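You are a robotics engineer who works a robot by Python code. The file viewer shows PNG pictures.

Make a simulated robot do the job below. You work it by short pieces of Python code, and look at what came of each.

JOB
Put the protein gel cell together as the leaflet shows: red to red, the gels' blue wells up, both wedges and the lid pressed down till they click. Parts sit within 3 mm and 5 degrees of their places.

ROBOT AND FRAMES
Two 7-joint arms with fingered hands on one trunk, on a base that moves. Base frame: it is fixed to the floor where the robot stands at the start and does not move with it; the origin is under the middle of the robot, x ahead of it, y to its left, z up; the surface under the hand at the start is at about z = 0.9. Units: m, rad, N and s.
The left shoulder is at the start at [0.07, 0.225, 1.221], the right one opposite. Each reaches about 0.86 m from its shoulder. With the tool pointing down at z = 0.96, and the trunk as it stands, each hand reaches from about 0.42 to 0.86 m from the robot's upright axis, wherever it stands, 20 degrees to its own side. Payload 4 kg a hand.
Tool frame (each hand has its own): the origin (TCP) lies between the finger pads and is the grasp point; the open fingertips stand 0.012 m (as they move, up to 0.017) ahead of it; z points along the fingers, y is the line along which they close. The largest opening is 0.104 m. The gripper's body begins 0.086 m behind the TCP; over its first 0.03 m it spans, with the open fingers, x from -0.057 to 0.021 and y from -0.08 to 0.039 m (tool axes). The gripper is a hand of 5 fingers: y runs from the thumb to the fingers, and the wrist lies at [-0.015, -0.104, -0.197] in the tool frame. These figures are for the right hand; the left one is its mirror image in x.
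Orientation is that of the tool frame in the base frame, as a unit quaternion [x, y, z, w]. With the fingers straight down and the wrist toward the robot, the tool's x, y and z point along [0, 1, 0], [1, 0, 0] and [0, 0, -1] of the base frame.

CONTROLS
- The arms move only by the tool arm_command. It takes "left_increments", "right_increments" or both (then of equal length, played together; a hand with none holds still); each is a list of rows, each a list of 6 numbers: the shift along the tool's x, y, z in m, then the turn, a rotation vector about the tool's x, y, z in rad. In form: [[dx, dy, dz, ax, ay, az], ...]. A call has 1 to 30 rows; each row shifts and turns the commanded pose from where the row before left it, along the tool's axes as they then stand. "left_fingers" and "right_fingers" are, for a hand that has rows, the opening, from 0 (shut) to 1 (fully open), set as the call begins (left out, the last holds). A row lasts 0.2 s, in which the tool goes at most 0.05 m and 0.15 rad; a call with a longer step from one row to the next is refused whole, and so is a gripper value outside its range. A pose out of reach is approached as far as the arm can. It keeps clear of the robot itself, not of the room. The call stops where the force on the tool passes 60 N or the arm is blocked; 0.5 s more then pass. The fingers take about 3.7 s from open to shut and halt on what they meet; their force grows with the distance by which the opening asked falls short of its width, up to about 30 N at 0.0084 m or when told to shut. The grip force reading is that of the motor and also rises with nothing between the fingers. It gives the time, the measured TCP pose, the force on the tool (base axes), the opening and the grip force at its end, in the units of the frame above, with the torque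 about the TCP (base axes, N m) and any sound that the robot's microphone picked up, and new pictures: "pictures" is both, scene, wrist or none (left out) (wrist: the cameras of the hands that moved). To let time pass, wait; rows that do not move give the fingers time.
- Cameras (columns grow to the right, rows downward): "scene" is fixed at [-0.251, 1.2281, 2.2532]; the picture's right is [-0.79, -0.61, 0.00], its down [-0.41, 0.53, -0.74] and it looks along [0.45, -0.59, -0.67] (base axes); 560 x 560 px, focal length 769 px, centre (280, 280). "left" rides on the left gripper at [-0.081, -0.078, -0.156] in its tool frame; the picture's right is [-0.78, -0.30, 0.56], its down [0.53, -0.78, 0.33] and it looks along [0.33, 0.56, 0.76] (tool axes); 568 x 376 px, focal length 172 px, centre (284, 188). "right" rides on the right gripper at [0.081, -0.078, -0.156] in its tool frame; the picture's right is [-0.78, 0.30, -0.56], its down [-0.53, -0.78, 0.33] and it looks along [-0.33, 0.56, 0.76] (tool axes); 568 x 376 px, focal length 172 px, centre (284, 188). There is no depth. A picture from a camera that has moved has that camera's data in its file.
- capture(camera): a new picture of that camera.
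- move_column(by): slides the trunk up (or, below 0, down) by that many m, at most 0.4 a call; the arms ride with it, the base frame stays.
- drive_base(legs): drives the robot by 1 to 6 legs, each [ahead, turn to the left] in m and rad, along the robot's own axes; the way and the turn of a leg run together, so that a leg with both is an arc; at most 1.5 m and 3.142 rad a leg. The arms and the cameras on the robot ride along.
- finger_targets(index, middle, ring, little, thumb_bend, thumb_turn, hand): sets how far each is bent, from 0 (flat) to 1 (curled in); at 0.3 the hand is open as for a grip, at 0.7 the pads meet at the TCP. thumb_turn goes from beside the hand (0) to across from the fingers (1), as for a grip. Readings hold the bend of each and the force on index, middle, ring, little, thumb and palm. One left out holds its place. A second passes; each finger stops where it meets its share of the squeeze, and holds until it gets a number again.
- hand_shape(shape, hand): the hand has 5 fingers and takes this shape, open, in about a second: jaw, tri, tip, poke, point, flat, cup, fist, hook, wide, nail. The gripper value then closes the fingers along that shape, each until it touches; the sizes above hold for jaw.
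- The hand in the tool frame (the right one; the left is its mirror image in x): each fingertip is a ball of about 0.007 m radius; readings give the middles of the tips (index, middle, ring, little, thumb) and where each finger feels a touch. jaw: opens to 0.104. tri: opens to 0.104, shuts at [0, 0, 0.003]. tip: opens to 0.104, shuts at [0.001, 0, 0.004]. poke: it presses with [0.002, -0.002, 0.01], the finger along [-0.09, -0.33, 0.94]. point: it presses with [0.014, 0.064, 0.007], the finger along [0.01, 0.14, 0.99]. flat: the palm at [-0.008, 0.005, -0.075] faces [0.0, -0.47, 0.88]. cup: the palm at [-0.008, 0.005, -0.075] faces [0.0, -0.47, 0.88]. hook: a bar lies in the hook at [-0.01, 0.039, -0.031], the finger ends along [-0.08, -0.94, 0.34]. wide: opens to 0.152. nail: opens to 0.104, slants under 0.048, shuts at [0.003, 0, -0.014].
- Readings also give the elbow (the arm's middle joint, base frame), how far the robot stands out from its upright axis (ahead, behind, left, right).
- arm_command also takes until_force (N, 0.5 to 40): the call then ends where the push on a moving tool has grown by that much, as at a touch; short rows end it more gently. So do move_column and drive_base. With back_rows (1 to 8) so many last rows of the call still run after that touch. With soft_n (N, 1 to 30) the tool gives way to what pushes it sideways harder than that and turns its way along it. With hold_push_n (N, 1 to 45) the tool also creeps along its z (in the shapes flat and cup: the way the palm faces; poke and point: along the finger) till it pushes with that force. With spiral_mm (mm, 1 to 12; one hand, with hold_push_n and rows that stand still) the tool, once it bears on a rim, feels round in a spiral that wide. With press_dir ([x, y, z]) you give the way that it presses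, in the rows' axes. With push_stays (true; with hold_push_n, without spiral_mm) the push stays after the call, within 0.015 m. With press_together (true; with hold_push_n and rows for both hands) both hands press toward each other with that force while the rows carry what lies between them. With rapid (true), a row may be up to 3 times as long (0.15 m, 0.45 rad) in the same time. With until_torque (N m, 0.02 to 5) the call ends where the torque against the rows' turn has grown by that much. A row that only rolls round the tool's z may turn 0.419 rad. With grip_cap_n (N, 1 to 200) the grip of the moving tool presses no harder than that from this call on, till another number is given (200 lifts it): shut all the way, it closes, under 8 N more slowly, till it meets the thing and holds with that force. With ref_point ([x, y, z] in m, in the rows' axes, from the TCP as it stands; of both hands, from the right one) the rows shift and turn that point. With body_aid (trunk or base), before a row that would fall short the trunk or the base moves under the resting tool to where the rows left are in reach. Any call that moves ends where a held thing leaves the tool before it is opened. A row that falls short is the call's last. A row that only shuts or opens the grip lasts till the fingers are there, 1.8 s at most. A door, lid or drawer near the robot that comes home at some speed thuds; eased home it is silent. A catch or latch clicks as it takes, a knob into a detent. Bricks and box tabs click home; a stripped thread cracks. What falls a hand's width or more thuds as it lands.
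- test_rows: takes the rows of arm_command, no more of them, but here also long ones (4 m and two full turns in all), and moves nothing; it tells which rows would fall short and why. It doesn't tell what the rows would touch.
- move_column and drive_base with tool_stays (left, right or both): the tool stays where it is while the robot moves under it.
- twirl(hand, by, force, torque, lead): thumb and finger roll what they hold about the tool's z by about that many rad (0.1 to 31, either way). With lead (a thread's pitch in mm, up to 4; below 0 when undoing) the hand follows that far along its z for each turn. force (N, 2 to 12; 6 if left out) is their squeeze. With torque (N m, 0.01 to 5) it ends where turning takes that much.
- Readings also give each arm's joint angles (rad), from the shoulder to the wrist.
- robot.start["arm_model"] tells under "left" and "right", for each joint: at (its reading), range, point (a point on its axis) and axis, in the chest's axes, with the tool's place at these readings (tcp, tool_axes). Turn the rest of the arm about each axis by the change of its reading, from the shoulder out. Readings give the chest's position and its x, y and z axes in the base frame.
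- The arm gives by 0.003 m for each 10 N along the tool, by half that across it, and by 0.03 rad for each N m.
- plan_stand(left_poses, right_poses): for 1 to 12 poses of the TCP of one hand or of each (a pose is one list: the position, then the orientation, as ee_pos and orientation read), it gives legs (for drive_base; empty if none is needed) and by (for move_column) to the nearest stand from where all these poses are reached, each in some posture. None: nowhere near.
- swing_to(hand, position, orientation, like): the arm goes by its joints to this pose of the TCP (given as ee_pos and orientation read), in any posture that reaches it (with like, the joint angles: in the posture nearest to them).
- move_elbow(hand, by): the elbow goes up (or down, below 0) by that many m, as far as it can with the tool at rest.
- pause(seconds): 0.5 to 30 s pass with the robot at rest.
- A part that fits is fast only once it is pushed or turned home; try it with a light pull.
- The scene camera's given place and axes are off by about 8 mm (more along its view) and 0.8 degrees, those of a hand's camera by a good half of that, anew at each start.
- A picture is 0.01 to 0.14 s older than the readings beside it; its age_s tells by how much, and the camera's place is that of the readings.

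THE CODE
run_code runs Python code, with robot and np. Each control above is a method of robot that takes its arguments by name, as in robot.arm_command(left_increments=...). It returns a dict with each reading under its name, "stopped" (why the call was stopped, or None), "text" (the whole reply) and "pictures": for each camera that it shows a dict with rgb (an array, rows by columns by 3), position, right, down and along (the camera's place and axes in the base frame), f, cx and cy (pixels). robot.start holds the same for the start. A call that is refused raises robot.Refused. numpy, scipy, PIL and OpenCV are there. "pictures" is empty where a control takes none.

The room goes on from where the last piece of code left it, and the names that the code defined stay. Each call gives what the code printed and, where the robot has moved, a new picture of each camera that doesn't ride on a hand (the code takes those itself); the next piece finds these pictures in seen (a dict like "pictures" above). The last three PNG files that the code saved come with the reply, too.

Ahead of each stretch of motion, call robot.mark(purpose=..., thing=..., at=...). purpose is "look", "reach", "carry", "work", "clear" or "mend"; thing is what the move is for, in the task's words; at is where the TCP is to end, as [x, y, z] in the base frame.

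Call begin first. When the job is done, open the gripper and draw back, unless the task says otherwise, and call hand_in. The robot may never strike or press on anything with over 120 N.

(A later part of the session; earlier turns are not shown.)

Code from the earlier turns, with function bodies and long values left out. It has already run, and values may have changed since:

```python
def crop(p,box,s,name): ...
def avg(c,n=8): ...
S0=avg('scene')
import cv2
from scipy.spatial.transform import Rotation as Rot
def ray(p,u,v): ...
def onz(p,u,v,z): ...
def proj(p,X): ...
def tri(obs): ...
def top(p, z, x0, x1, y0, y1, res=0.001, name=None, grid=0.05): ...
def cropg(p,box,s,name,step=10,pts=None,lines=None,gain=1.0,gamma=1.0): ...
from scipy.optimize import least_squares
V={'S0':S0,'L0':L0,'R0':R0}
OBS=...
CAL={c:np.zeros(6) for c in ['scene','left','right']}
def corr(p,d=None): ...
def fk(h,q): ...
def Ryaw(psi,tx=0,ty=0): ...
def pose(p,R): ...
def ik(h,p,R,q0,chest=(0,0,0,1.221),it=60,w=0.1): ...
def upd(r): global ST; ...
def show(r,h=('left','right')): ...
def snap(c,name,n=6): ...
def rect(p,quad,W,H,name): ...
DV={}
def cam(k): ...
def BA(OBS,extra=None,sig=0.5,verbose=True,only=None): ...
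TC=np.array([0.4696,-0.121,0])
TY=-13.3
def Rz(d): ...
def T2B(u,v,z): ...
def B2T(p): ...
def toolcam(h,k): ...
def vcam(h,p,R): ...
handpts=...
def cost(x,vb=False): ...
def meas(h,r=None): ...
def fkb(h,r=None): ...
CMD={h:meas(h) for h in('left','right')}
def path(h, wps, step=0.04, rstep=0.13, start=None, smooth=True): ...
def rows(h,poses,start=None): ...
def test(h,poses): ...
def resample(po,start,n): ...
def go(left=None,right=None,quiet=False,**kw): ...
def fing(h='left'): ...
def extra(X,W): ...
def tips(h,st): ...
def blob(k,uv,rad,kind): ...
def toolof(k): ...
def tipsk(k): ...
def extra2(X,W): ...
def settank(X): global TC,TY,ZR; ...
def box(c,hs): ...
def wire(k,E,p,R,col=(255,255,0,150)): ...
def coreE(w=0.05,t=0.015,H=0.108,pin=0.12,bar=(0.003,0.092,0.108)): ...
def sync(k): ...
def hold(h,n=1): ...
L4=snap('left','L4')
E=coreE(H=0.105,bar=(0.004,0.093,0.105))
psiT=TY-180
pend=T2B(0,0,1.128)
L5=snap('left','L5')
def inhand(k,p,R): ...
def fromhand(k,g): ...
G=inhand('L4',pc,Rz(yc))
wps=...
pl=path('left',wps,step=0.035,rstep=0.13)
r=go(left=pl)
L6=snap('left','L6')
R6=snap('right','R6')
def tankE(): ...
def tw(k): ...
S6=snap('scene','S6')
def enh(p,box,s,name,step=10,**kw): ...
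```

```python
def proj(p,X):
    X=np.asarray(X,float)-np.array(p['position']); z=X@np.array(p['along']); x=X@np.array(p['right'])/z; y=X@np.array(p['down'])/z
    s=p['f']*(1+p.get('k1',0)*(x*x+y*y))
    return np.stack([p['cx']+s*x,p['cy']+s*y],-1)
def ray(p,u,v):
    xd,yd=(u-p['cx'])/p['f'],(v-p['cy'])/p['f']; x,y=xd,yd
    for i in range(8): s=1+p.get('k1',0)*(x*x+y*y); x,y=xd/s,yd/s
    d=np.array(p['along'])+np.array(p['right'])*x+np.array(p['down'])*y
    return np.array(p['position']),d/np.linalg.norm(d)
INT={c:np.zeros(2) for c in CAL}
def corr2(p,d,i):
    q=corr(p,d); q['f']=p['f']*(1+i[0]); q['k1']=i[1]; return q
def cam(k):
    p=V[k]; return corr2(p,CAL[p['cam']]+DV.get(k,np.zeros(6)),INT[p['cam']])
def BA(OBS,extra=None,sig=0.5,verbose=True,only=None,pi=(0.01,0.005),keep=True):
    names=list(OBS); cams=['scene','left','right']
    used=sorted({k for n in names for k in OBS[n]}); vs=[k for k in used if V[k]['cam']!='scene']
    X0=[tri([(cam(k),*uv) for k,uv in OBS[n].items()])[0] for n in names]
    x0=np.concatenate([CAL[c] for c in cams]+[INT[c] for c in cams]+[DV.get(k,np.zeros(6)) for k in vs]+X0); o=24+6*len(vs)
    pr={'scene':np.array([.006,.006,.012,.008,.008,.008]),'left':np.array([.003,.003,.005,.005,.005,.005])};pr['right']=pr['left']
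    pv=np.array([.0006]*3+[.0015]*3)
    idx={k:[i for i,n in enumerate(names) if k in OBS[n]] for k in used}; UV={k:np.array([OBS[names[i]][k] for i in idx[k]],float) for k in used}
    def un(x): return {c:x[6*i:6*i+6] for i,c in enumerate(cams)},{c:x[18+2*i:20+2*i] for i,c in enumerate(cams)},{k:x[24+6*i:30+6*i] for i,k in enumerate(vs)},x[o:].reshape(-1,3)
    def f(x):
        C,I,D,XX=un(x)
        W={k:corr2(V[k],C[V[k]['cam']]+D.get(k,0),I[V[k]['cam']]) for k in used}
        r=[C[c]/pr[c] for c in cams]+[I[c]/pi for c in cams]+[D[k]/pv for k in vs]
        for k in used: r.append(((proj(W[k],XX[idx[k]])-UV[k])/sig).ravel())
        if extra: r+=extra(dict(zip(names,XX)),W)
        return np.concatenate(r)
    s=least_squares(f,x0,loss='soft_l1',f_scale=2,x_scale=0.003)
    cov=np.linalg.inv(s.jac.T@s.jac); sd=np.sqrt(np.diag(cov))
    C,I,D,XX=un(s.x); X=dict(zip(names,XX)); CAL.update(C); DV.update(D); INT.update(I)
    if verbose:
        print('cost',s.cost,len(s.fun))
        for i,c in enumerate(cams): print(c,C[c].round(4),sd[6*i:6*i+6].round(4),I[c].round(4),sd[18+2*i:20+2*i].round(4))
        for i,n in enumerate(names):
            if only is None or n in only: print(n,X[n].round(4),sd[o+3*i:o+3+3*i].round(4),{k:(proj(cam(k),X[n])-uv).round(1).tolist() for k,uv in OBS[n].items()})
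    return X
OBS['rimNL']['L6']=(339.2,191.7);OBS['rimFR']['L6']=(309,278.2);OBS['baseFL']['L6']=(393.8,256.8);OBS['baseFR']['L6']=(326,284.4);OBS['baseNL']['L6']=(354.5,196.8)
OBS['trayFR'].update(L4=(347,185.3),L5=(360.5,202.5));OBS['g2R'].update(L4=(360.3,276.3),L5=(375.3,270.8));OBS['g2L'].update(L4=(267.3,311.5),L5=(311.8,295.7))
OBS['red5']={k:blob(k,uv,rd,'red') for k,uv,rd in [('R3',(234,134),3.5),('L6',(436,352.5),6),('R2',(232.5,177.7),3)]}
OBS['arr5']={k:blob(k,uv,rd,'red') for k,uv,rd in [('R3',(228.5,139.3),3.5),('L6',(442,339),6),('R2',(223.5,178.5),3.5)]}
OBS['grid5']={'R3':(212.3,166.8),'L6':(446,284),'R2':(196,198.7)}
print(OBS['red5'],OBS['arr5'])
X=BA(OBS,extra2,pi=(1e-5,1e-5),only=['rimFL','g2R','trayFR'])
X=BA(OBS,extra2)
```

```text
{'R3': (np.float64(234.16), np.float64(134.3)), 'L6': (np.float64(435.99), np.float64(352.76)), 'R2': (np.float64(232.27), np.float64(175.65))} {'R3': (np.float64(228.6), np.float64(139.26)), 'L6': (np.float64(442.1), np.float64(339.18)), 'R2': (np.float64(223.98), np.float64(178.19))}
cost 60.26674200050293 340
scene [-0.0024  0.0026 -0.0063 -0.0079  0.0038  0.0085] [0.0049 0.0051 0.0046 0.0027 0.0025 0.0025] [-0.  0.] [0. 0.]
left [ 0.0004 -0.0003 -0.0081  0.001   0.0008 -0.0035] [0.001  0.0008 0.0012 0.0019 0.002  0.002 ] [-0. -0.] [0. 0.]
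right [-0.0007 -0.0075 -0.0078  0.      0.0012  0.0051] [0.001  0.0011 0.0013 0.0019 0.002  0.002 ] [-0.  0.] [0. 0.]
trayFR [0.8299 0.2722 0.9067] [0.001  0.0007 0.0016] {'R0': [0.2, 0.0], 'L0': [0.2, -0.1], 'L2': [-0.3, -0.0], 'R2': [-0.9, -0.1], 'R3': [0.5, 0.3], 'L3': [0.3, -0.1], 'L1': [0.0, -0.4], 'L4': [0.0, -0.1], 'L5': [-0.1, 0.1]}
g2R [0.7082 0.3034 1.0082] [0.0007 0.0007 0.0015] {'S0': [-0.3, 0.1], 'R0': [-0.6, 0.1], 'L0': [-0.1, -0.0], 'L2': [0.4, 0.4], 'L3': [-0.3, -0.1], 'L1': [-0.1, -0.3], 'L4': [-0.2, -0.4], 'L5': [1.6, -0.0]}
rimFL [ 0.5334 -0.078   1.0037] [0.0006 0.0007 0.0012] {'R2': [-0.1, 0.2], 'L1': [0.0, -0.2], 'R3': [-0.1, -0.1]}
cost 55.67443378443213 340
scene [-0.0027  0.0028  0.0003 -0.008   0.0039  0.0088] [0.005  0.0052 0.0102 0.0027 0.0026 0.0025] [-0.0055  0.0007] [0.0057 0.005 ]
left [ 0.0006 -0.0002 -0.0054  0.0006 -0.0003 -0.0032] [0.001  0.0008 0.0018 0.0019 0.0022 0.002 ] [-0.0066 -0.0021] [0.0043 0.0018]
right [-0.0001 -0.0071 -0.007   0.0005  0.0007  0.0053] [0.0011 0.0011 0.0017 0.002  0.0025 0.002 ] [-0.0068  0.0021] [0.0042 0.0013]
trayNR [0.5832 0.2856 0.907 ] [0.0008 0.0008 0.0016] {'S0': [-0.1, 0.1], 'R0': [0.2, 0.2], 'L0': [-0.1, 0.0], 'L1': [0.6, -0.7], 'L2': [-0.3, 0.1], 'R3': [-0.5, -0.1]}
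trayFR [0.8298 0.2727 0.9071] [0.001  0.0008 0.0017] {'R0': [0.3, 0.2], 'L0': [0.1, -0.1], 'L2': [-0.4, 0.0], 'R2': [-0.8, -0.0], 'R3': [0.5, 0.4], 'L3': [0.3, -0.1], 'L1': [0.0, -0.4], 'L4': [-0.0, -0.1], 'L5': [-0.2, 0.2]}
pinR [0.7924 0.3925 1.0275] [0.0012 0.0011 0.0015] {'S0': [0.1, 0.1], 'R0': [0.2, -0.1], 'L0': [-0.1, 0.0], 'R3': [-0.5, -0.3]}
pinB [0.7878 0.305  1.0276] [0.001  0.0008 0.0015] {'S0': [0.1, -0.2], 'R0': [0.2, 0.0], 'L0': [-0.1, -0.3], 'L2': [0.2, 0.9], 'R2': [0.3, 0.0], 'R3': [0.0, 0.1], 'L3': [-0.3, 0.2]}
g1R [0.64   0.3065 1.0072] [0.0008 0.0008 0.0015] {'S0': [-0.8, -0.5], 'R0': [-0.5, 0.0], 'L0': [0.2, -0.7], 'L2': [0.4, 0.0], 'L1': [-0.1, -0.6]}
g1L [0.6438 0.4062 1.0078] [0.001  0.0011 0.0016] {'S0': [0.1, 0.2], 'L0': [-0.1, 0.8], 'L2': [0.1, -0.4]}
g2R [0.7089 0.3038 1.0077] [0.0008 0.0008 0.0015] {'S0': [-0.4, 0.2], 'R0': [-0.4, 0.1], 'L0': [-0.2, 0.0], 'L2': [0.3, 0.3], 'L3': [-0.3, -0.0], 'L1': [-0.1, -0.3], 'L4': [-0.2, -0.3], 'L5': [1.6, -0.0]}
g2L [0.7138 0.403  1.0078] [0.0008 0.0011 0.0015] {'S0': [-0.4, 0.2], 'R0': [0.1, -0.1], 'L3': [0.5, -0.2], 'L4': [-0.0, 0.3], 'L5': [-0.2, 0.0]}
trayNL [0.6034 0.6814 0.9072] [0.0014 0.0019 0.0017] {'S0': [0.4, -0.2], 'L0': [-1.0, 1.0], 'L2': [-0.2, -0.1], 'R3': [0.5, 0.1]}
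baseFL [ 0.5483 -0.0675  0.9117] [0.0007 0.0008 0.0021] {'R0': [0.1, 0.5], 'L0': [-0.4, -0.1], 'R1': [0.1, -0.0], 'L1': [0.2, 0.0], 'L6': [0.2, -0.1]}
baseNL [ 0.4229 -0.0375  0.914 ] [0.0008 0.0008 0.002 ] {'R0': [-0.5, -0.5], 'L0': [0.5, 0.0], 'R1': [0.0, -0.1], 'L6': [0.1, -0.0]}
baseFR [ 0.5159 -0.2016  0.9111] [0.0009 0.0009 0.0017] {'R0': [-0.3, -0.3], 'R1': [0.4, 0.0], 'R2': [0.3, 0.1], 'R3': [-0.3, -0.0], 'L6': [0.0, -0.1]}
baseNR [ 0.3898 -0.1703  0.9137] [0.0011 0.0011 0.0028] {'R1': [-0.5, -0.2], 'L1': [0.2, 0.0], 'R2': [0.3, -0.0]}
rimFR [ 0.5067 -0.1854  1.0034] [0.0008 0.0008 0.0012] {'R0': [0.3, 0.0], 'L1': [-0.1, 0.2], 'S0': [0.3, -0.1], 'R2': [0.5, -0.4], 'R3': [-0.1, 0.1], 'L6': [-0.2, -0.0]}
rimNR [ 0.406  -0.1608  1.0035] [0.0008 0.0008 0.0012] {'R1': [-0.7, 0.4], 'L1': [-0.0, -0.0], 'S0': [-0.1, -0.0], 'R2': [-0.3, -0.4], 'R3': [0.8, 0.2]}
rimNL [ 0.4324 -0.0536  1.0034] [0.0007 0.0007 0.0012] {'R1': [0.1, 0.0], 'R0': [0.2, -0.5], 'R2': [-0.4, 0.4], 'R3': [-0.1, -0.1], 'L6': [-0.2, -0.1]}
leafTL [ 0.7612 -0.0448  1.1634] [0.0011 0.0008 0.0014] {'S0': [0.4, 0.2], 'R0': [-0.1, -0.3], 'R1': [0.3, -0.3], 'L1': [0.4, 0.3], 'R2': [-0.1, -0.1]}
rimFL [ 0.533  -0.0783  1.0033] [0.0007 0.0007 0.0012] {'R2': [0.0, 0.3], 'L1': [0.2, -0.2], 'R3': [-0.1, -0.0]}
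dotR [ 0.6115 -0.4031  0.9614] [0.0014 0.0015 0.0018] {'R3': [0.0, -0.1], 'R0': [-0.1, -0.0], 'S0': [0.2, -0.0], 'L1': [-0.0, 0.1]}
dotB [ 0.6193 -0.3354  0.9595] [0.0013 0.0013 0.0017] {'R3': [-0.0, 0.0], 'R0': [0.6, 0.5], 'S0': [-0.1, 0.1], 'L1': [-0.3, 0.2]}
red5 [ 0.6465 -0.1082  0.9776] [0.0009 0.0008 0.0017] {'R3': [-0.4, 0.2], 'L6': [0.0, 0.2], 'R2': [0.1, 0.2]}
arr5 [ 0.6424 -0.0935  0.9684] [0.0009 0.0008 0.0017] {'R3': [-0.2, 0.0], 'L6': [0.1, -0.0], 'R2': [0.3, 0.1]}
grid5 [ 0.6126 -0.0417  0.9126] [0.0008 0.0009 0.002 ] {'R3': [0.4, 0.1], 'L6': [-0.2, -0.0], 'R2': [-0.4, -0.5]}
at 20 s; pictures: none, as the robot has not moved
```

```python
settank(X)
def T(o): 
    P_,e=tri([(cam(k),*uv) for k,uv in o.items()]); print(P_.round(4),e); return P_
print('black cap top far-right, near-right, near-left, far-left')
T({'R0':(124.2,84.8),'R2':(39.8,46.7),'L3':(324.8,195.5),'L2':(312.5,184.6)})
T({'R0':(106,86.5),'R2':(17.3,50.7)})
T({'R0':(118.5,80.5),'R2':(33,44.2),'L3':(317,200),'L2':(308,187.3)})
print('cap lower near-right'); T({'R0':(113,94.5),'R2':(32,61),'L3':(338.5,218)})
for k in('L4','L5'):
    p,R=toolof(k); print(k,p,[ (p+R@np.array(t)).round(4) for t in V[k]['st']['left_touch'] if t])
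print('box lid before'); 
B0=[T({'S0':(151,236.3),'R0':(207.5,92),'L2':(319,120),'R1':(25,69.5),'R2':(148.5,47)}),T({'S0':(203,202.5),'R0':(259,135.5),'L2':(389,60),'R1':(133,110.5)}),T({'S0':(259,234.3),'L2':(476,105),'L0':(388.5,48)}),T({'S0':(209,271),'R0':(151,132),'R2':(80,90),'R3':(151,103.7)})]
print('now'); T({'S6':(174.5,259.5),'R6':(169.5,88)});T({'S6':(130.5,220),'R6':(169.5,87.5)})
cropg(S6,(212,258,290,320),13,'a.png');cropg(R6,(132,112,210,172),13,'b.png');cropg(L5,(265,178,355,260),12,'c.png',gamma=0.7)
```

```text
[ 0.46953722 -0.11952945  0.        ] -13.781167264726616 1.003394319868048 0.10362096094190527 0.11034032934184367
black cap top far-right, near-right, near-left, far-left
[0.8013 0.2983 1.011 ] [[0.2, -0.1], [-0.2, 0.2], [0.4, 0.1], [-0.3, -0.1]]
[0.773  0.3107 1.0108] [[-0.1, 0.0], [0.1, -0.0]]
[0.8021 0.3094 1.0115] [[0.3, -0.1], [-0.2, 0.1], [0.4, -0.1], [-0.2, 0.2]]
cap lower near-right
[0.774  0.3012 0.9972] [[0.1, 0.4], [-0.4, -0.2], [-0.3, -0.3]]
L4 [0.78832551 0.34753099 1.00879399] [array([0.7906, 0.3386, 1.0035]), array([0.7905, 0.3561, 1.0057]), array([0.7842, 0.3477, 1.0054])]
L5 [0.78854012 0.34822714 1.11365699] [array([0.79  , 0.3393, 1.1104]), array([0.7913, 0.356 , 1.1106]), array([0.785 , 0.3491, 1.1108])]
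box lid before
[0.9592 0.1974 0.9887] [[0.7, 0.3], [0.1, 0.4], [-1.2, -0.5], [0.4, -0.2], [-0.2, 0.5]]
[0.9472 0.0094 0.9915] [[-0.2, 0.4], [0.9, -0.2], [-0.9, -0.5], [-0.6, 1.4]]
[0.7452 0.0199 0.9861] [[-0.8, -0.2], [2.4, -0.9], [-0.1, 0.7]]
[0.7494 0.2105 0.9883] [[0.1, 0.5], [-0.5, 0.6], [0.6, -1.6], [-0.1, 0.1]]
now
[0.8491 0.2289 0.9885] [[0.0, 0.0], [0.0, -0.0]]
[0.9294 0.2662 1.0237] [[9.0, 24.1], [0.4, -21.5]]
at 20 s; pictures: a.png, b.png, c.png
```

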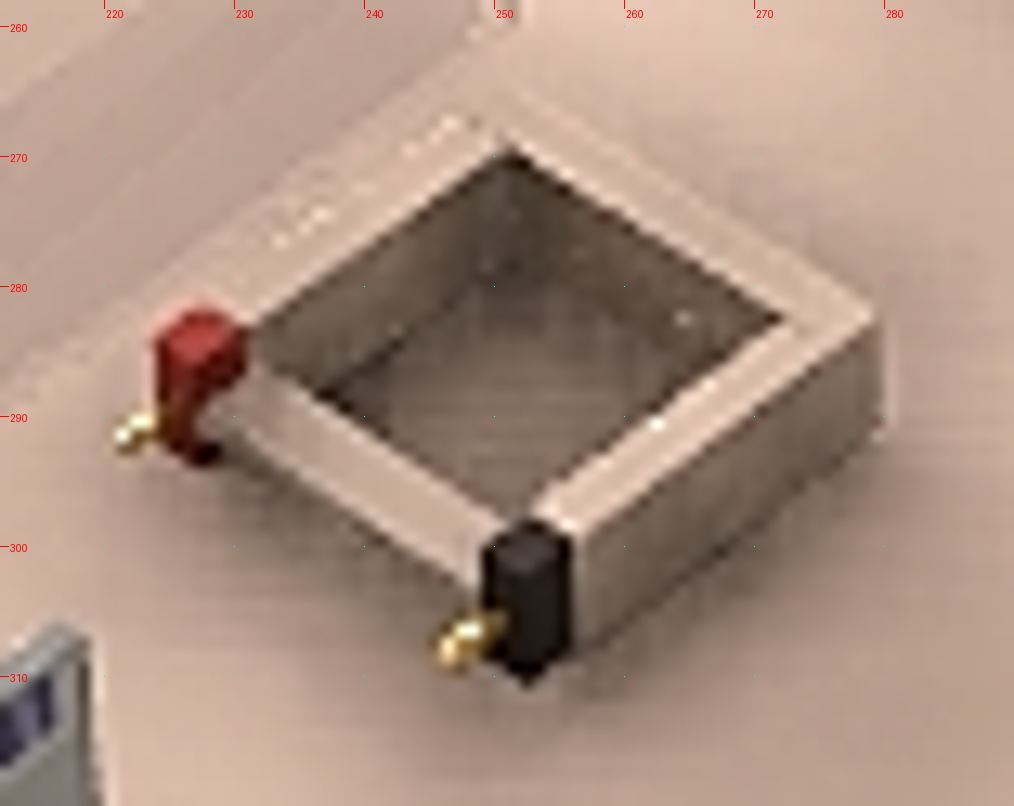

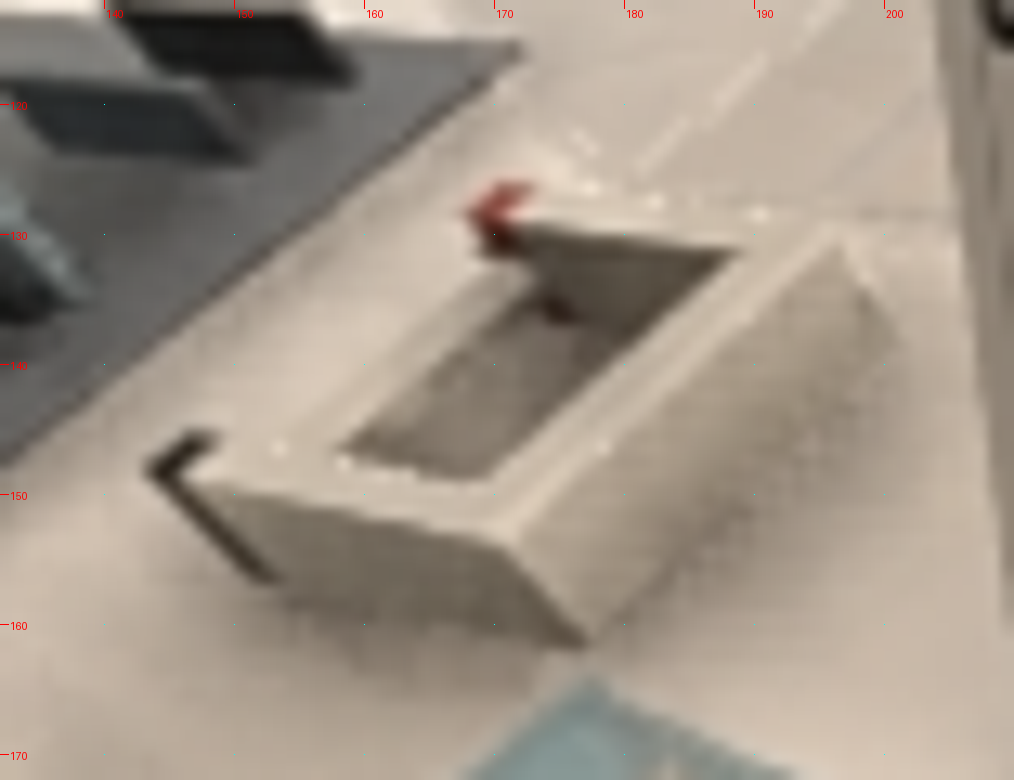

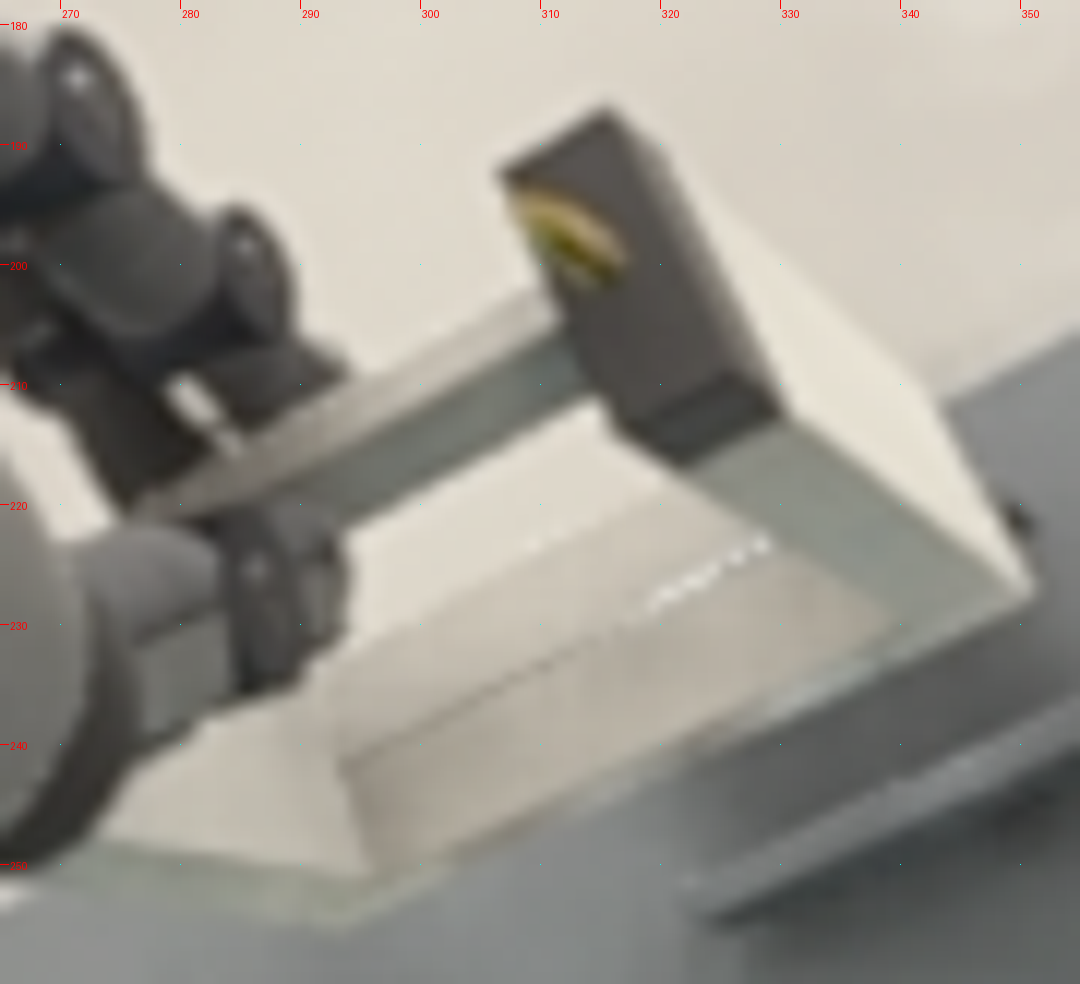

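```python
def fitpose(obs,p0,R0,prior=(1,1,1,10,10,10),vb=True):
    def f(x):
        R=Rot.from_rotvec(x[3:]).as_matrix()@R0; p=p0+x[:3]
        return np.concatenate([(proj(cam(k),p+R@np.array(m))-uv)/0.5 for k,m,uv in obs]+[x/np.array(prior)])
    s=least_squares(f,np.zeros(6),loss='soft_l1',f_scale=2,x_scale=0.003); sd=np.sqrt(np.diag(np.linalg.inv(s.jac.T@s.jac)))
    if vb: print('d',s.x.round(4),'sd',sd.round(4),'res',(s.fun[:-6]*0.5).round(1).tolist())
    return p0+s.x[:3],Rot.from_rotvec(s.x[3:]).as_matrix()@R0
# core frame: x normal, y toward red, z toward pins
Rl=np.array([[0,0,1.],[1,0,0],[0,1,0]]).T
obs=[('S6',(0,.044,.12),(221.5,291.8)),('S6',(0,-.044,.12),(246.7,308.2)),('S6',(.015,-.038,.012),(273,282.4)),('S6',(.015,.038,.012),(251.2,269)),('S6',(-.015,-.05,.104),(252.6,310.8)),('S6',(.015,-.05,0),(279.5,282)),
('R6',(.015,-.05,0),(171,153.7)),('R6',(-.015,-.05,0),(177.3,162)),('R6',(.015,.05,0),(196.5,130.3)),('R6',(.015,.038,.012),(189.5,131.2)),('R6',(.015,-.038,.012),(169.3,149.2)),('R6',(.015,-.05,.104),(142.5,148.3)),('L6',(.015,-.05,0),(546,234))]
pcl,Rcl=fitpose(obs,np.array([0.66,0.04,0.918]),Rl); print(pcl,Rcl.round(3))
E=coreE(H=0.104,bar=(0.003,0.088,0.104))
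for nm,uv in [('box NL bottom',(209.5,289.5)),('NR bottom',(252,260))]: print(nm,onz(cam('S6'),*uv,0.906))
for nm,uv in [('box rim NL',(208,268)),('rim NR',(253.5,236)),('rim FR',(202,206.5)),('rim FL',(156.5,237.5))]: print(nm,onz(cam('S6'),*uv,0.986))
for uv in [(174.5,259.5),(234.3,229.3),(188.3,192.8),(130.5,220)]: print('lid',onz(cam('S6'),*uv,0.9885))
top(cam('L2'),0.986,0.68,1.05,-0.05,0.3,res=0.0004,name='a.png',grid=0.02);top(cam('R0'),0.986,0.68,1.05,-0.05,0.3,res=0.0004,name='b.png',grid=0.02)
cropg(S6,(212,258,290,320),11,'c.png',lines=wire('S6',E,pcl,Rcl));
```

```text
d [ 0.0149  0.0396 -0.004   0.0323 -0.0117 -0.077 ] sd [0.0005 0.0007 0.0007 0.0128 0.0112 0.0085] res [-0.3, 0.5, -0.4, 0.4, 0.7, -0.4, 0.8, -0.3, -0.1, 0.0, 0.8, -0.2, -0.7, 0.2, 0.6, 0.7, -0.4, -0.8, 0.4, 0.5, 0.9, 0.8, -0.8, -0.5, 0.5, 0.2]
[0.67485351 0.07957697 0.91395418] [[-0.013  0.997  0.077]
 [-0.032 -0.077  0.997]
 [ 0.999  0.01   0.033]]
box NL bottom [0.76782054 0.19622717 0.906     ]
NR bottom [0.752807   0.03988685 0.906     ]
box rim NL [0.76203449 0.20054945 0.986     ]
rim NR [0.75007659 0.03335735 0.986     ]
rim FR [0.9432259  0.01786591 0.986     ]
rim FL [0.94925244 0.1904041  0.986     ]
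lid [0.849106   0.22888397 0.9885    ]
lid [0.80619245 0.04422837 0.9885    ]
lid [ 1.01385789 -0.00459325  0.9885    ]
lid [1.05460832 0.18049385 0.9885    ]
at 20 s; pictures: a.png, b.png, c.png
```

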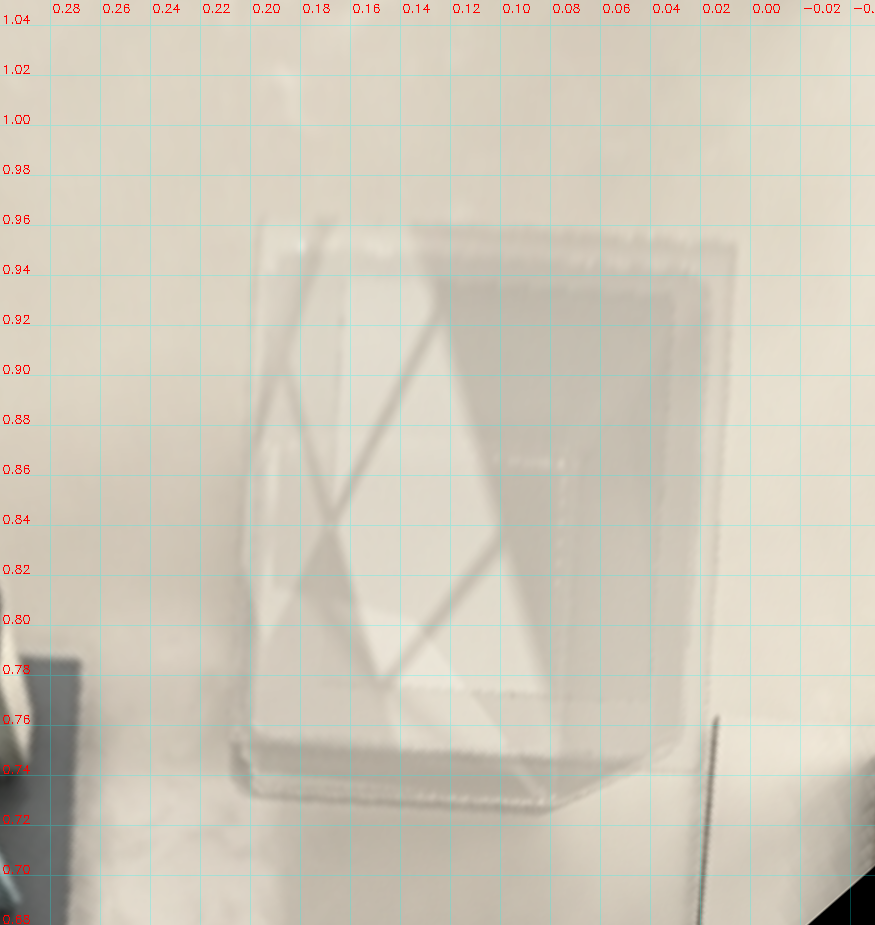

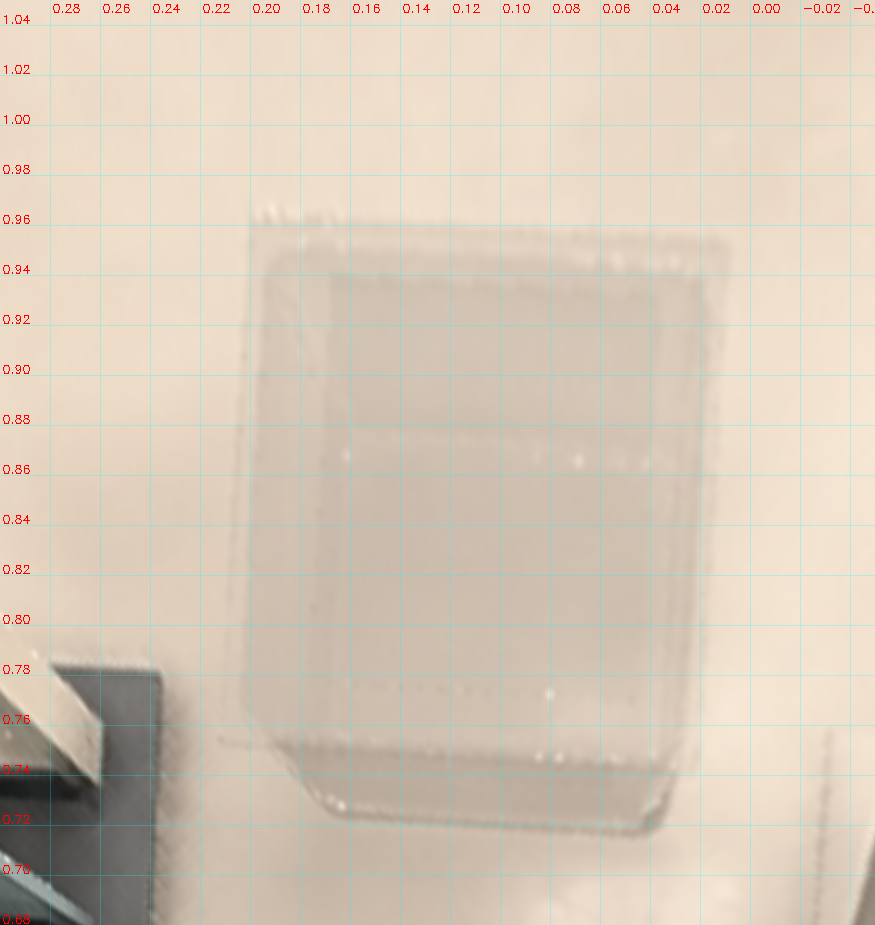

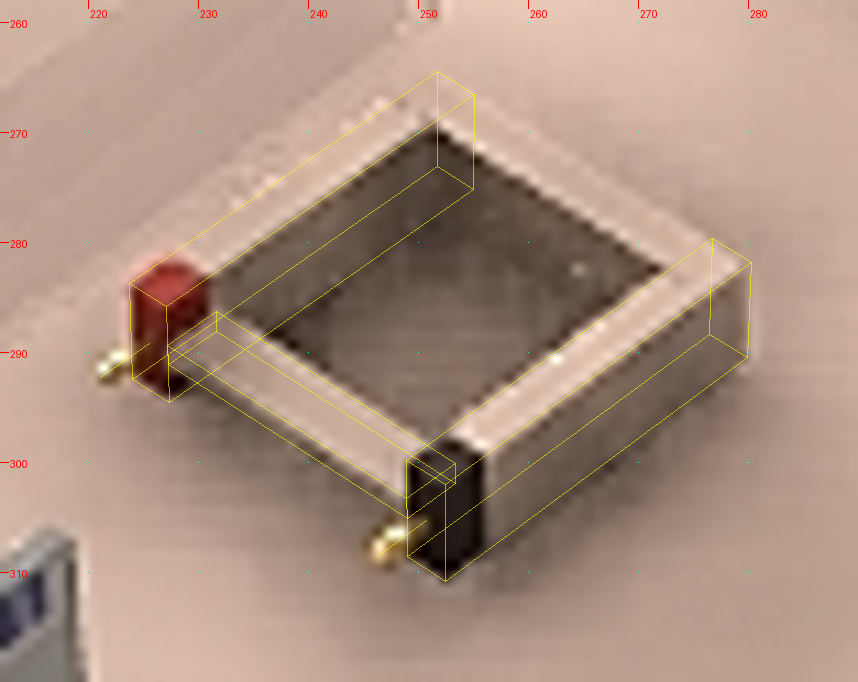

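```python
Rg=Ryaw(-4.4,-2,-35); gp=pcl+Rcl[:,2]*0.088; gp[2]=0.9175; pg=gp-0.003*Rg[:,2]; ppre=pg-0.055*Rg[:,2]
print(pg,ppre)
lh=handpts*[-1,1,1]
for p_ in(pg,ppre): print((p_+np.vstack([lh,[[.058,.04,-.129],[.058,-.068,-.129]]])@Rg.T).round(3)[3:].tolist())
wps=[([0.52,-0.03,1.15],Ryaw(-155)),([0.61,0.10,1.14],Ryaw(-90)),([0.665,0.18,1.08],Ryaw(-30,0,-15)),(ppre,Rg)]
pl=path('left',wps,step=0.04,rstep=0.14); print(len(pl)); rr=test('left',pl)
if 'every row' in rr['text']:
    robot.mark(purpose='mend',thing='electrode core',at=list(pg))
    r=go(left=pl,left_fingers=1.0); fing()
    L7=snap('left','L7');R7=snap('right','R7')
    cropg(L7,(200,120,420,330),5,'a.png',lines=wire('L7',E,pcl,Rcl));cropg(R7,(60,40,220,180),7,'b.png',lines=wire('R7',E,pcl,Rcl),pts=proj(cam('R7'),tipsk('L7')))
```

```text
[0.68164976 0.16899261 0.91995596] [0.68250229 0.20056697 0.96498188]
[[0.616, 0.173, 0.916], [0.75, 0.17, 0.967], [0.728, 0.262, 0.959], [0.721, 0.198, 1.004], [0.602, 0.207, 1.0], [0.608, 0.271, 0.955], [0.6, 0.198, 1.091], [0.582, 0.302, 1.069], [0.728, 0.287, 0.994], [0.621, 0.296, 0.99]]
[[0.617, 0.204, 0.961], [0.751, 0.202, 1.012], [0.728, 0.293, 1.004], [0.722, 0.23, 1.049], [0.602, 0.239, 1.045], [0.609, 0.303, 1.0], [0.6, 0.23, 1.136], [0.583, 0.334, 1.114], [0.729, 0.319, 1.039], [0.622, 0.327, 1.035]]
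25
every row is in reach
left fingertips at the last pose, as now bent (base frame): [[0.685, 0.19, 0.967], [0.688, 0.205, 0.958], [0.679, 0.256, 1.0], [0.679, 0.268, 0.999], [0.678, 0.199, 0.963]]
left meas-cmd mm [ 0.7 -2.  -0.5] fk [-0.6 -3.2  0.6] rot mrad [-9.4  0.2  3.1] 
t 25.0 stopped None base [0.0583, -0.0105, -0.34] chest [0.059, -0.0109, 1.3307]
left [0.6832, 0.1986, 0.9645] yaw -4.2 z [-0.014 -0.582 -0.813] F [-0.2, 0.1, -1.2] M [0.0, -0.03, -0.03] w 0.1005 0.0 q [0.925, 1.421, -1.536, 1.646, 2.098, -0.115, 0.096] el [0.3632, 0.4619, 1.2887]
  >> left joints allow a turn about the tool's z of: [0.0, 0.0]
left_shape tri
left_bend [0.31, 0.3, 0.95, 0.96, 0.32, 0.97]
left_finger forces [0.0, 0.0, 0.1, 0.1, 0.1, 0.0]
left_fingertips [[-0.0078, 0.0565, 0.0037], [0.0091, 0.0593, 0.0021], [0.0237, -0.007, -0.0551], [0.0351, -0.0091, -0.0622], [-0.0005, -0.0584, 0.0014]]
at 25 s; pictures: scene, a.png, b.png
```

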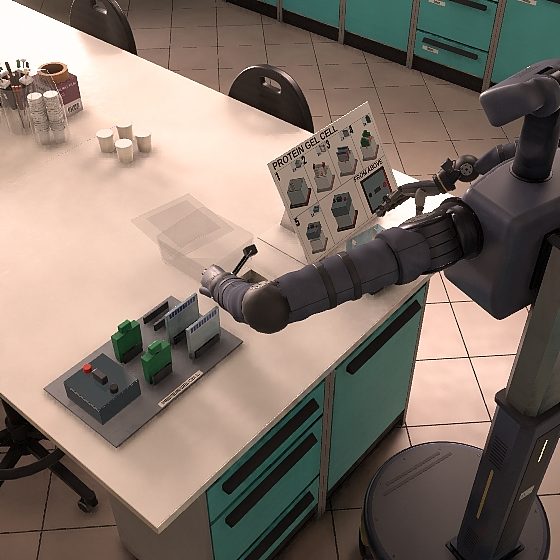

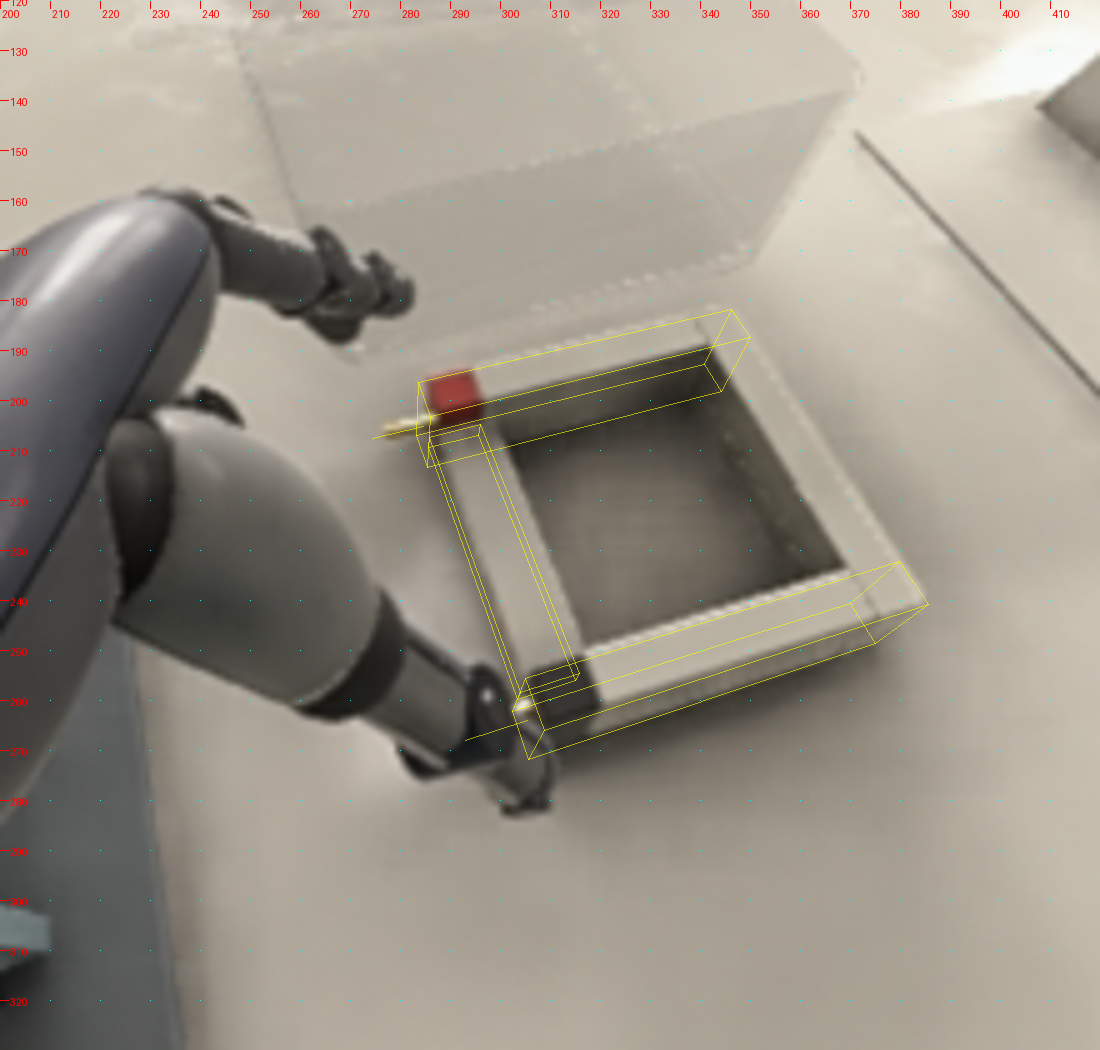

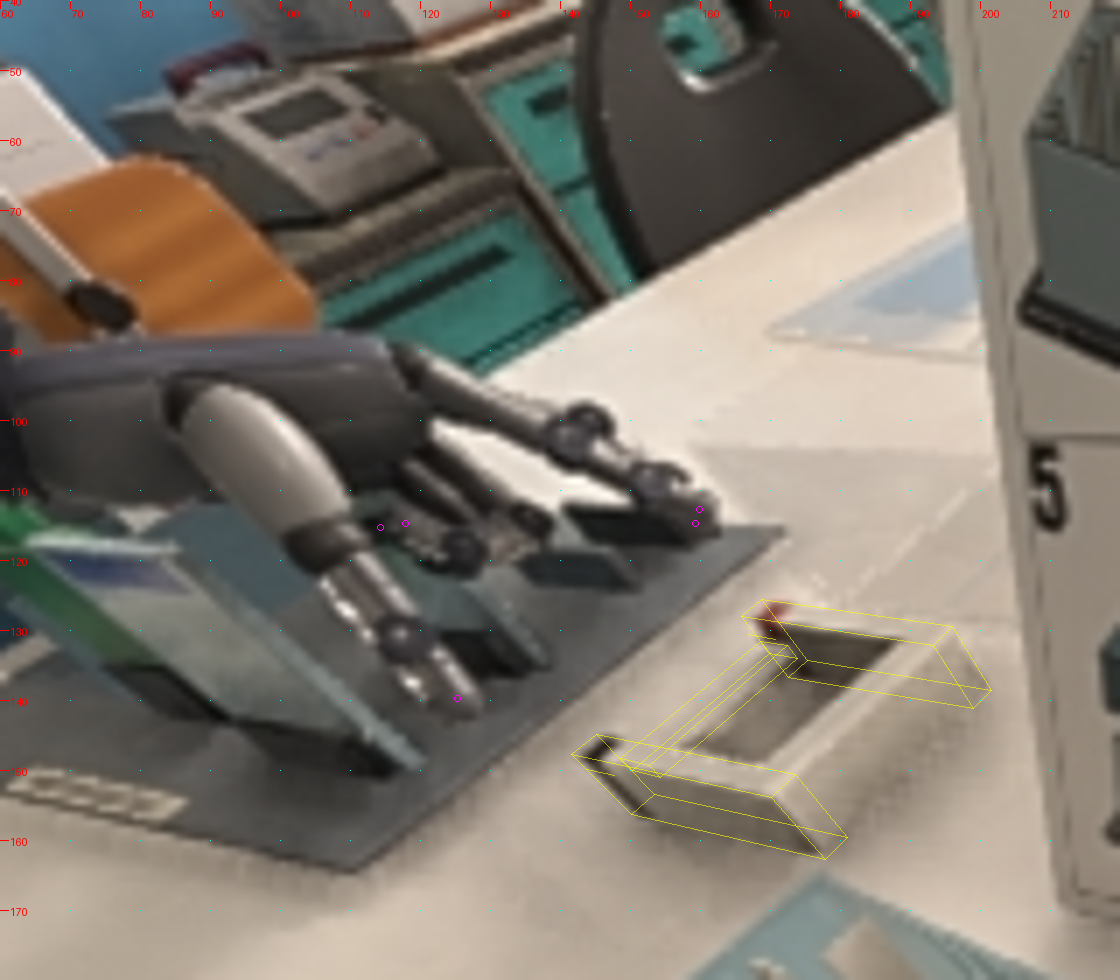

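```python
cropg(L7,(268,172,392,280),9,'a.png',gamma=1.5)
print(toolof('L7'))
for nm,uv in [('redcap outer top',(285,195.3)),('redcap outer low',(294.7,193.3)),('redcap inner low',(296.5,199)),('in red-bottom',(341.7,189.2)),('in black-bottom',(369.3,233.5)),('blackcap inner low',(316.8,250.8)),('blackcap outer low',(320.2,261)),('black bottom outer',(384,239.5))]:
    print(nm,onz(cam('L7'),*uv,0.932).round(4))
T({'L7':(369.3,233.5),'R7':(169.3,149.2),'S6':(273,282.4)});T({'L7':(341.7,189.2),'R7':(189.5,131.2),'S6':(251.2,269)});T({'L7':(276.7,206.3),'S6':(221.5,291.8)})
print(onz(cam('L7'),275,190,0.903),onz(cam('L7'),345,174,0.903))
```

```text
(array([0.68285684, 0.19730897, 0.96535227]), array([[ 0.07844094,  0.99684036, -0.01250275],
       [ 0.81219875, -0.0711739 , -0.57902285],
       [-0.57808321,  0.03526438, -0.81521544]]))
redcap outer top [0.7345 0.1761 0.932 ]
redcap outer low [0.7326 0.1612 0.932 ]
redcap inner low [0.7221 0.1629 0.932 ]
in red-bottom [0.7132 0.0916 0.932 ]
in black-bottom [0.6397 0.0981 0.932 ]
blackcap inner low [0.6448 0.1703 0.932 ]
blackcap outer low [0.633  0.1721 0.932 ]
black bottom outer [0.6266 0.0862 0.932 ]
[0.639  0.0968 0.9298] [[0.5, 0.8], [0.2, 0.1], [-0.4, -0.3]]
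[0.7144 0.0902 0.9301] [[-0.0, -0.1], [-0.0, 0.1], [-0.0, -0.1]]
[0.7309 0.1913 0.9151] [[0.0, 0.1], [-0.0, -0.0]]
[0.77045908 0.18101677 0.903     ] [0.7573241  0.04751915 0.903     ]
at 25 s; pictures: a.png
```

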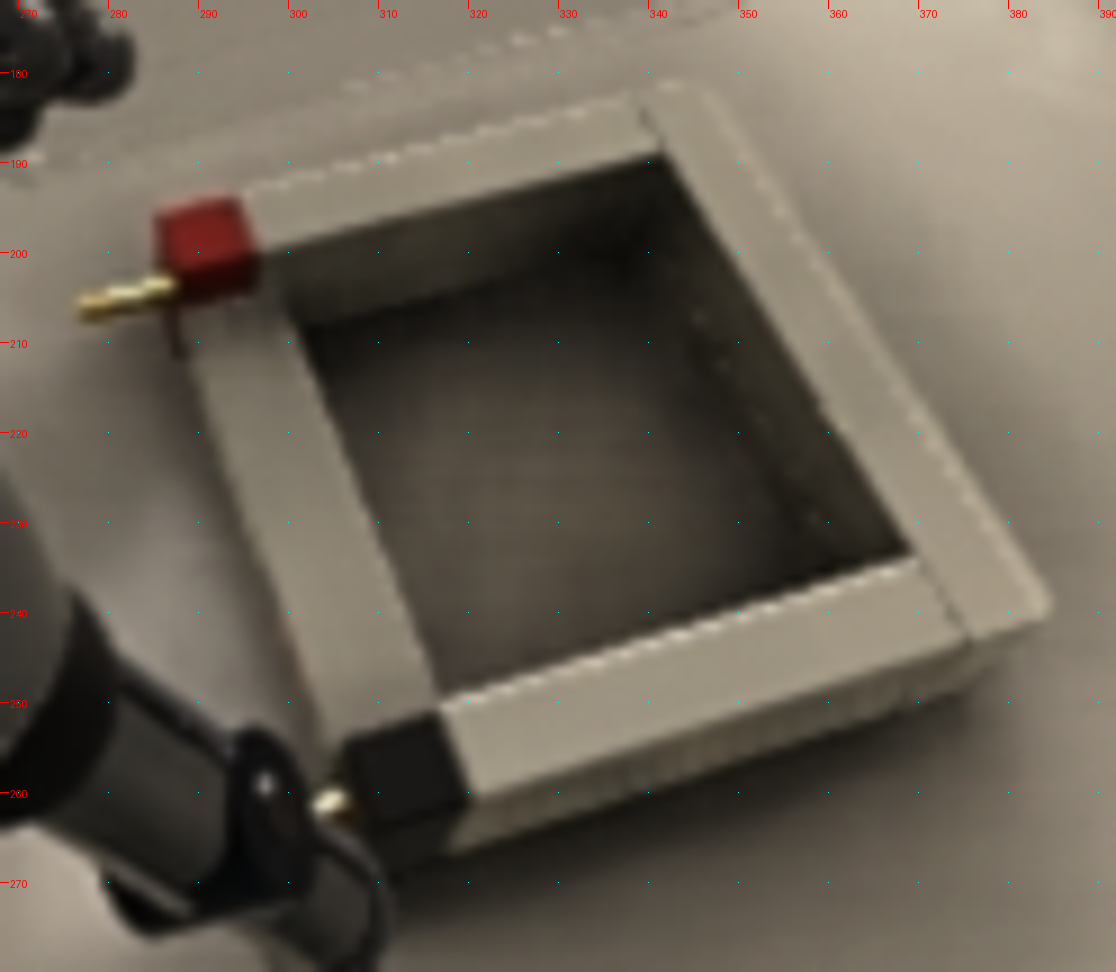

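```python
r=upd(robot.finger_targets(index=0.28,middle=0.285,thumb_bend=0.27,hand='left')); fing(); print(r['left_gripper_width'])
L7b=snap('left','L7b',2); sync('L7b'); print(CMD['left'][0])
Rg=Ryaw(-5.7,-2,-35); gp=np.array([0.6834,0.1635,0.9158]); pg=gp-0.0025*Rg[:,2]
r=go(left=path('left',[(pg-0.025*Rg[:,2],Rg),(pg,Rg)],step=0.012),until_force=6); fing()
L8=snap('left','L8');R8=snap('right','R8')
cropg(L8,(220,140,400,310),6,'a.png');cropg(R8,(90,70,220,180),8,'b.png',pts=proj(cam('R8'),tipsk('L8')));print(tipsk('L8').round(4))
```

```text
left_shape fingers
left_bend [0.29, 0.28, 0.95, 0.96, 0.29, 0.97]
left_finger forces [0.0, 0.0, 0.0, 0.0, 0.0, 0.1]
left_fingertips [[-0.0075, 0.0594, 0.0024], [0.0114, 0.0616, 0.002], [0.0237, -0.007, -0.0551], [0.0351, -0.0091, -0.0622], [0.0, -0.0628, 0.0013]]
0.1071
[0.68242518 0.19733794 0.96582758]
left meas-cmd mm [-2.3  2.8 -0.4] fk [-2.2  2.8  0.3] rot mrad [ 3.2  8.2 -3.4] 
t 29.0 stopped None base [0.0582, -0.0105, -0.34] chest [0.0582, -0.0105, 1.3303]
left [0.6812, 0.1677, 0.9174] yaw -5.9 z [-0.037 -0.571 -0.82 ] F [-1.6, -0.9, 3.3] M [0.07, 0.17, -0.04] w 0.1131 2.5 q [0.862, 1.29, -1.541, 1.56, 2.098, -0.059, 0.058] el [0.3838, 0.441, 1.2592]
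  >> left joints allow a turn about the tool's z of: [0.0, 0.0]
left_shape fingers
left_bend [0.26, 0.28, 0.95, 0.96, 0.12, 0.97]
left_finger forces [0.9, 0.2, 0.0, 0.0, 4.0, 0.0]
left_fingertips [[-0.005, 0.0661, -0.0003], [0.0114, 0.0616, 0.002], [0.0237, -0.007, -0.0551], [0.0351, -0.0091, -0.0622], [-0.001, -0.0633, 0.0006]]
left_touch [[-0.0052, 0.0555, -0.0088], None, None, None, [0.0008, -0.0461, -0.0167]]
[[0.7465 0.1578 0.9226]
 [0.7436 0.1703 0.9112]
 [0.6785 0.2199 0.9491]
 [0.6778 0.2334 0.9484]
 [0.6182 0.1736 0.916 ]]
at 29 s; pictures: scene, a.png, b.png
```

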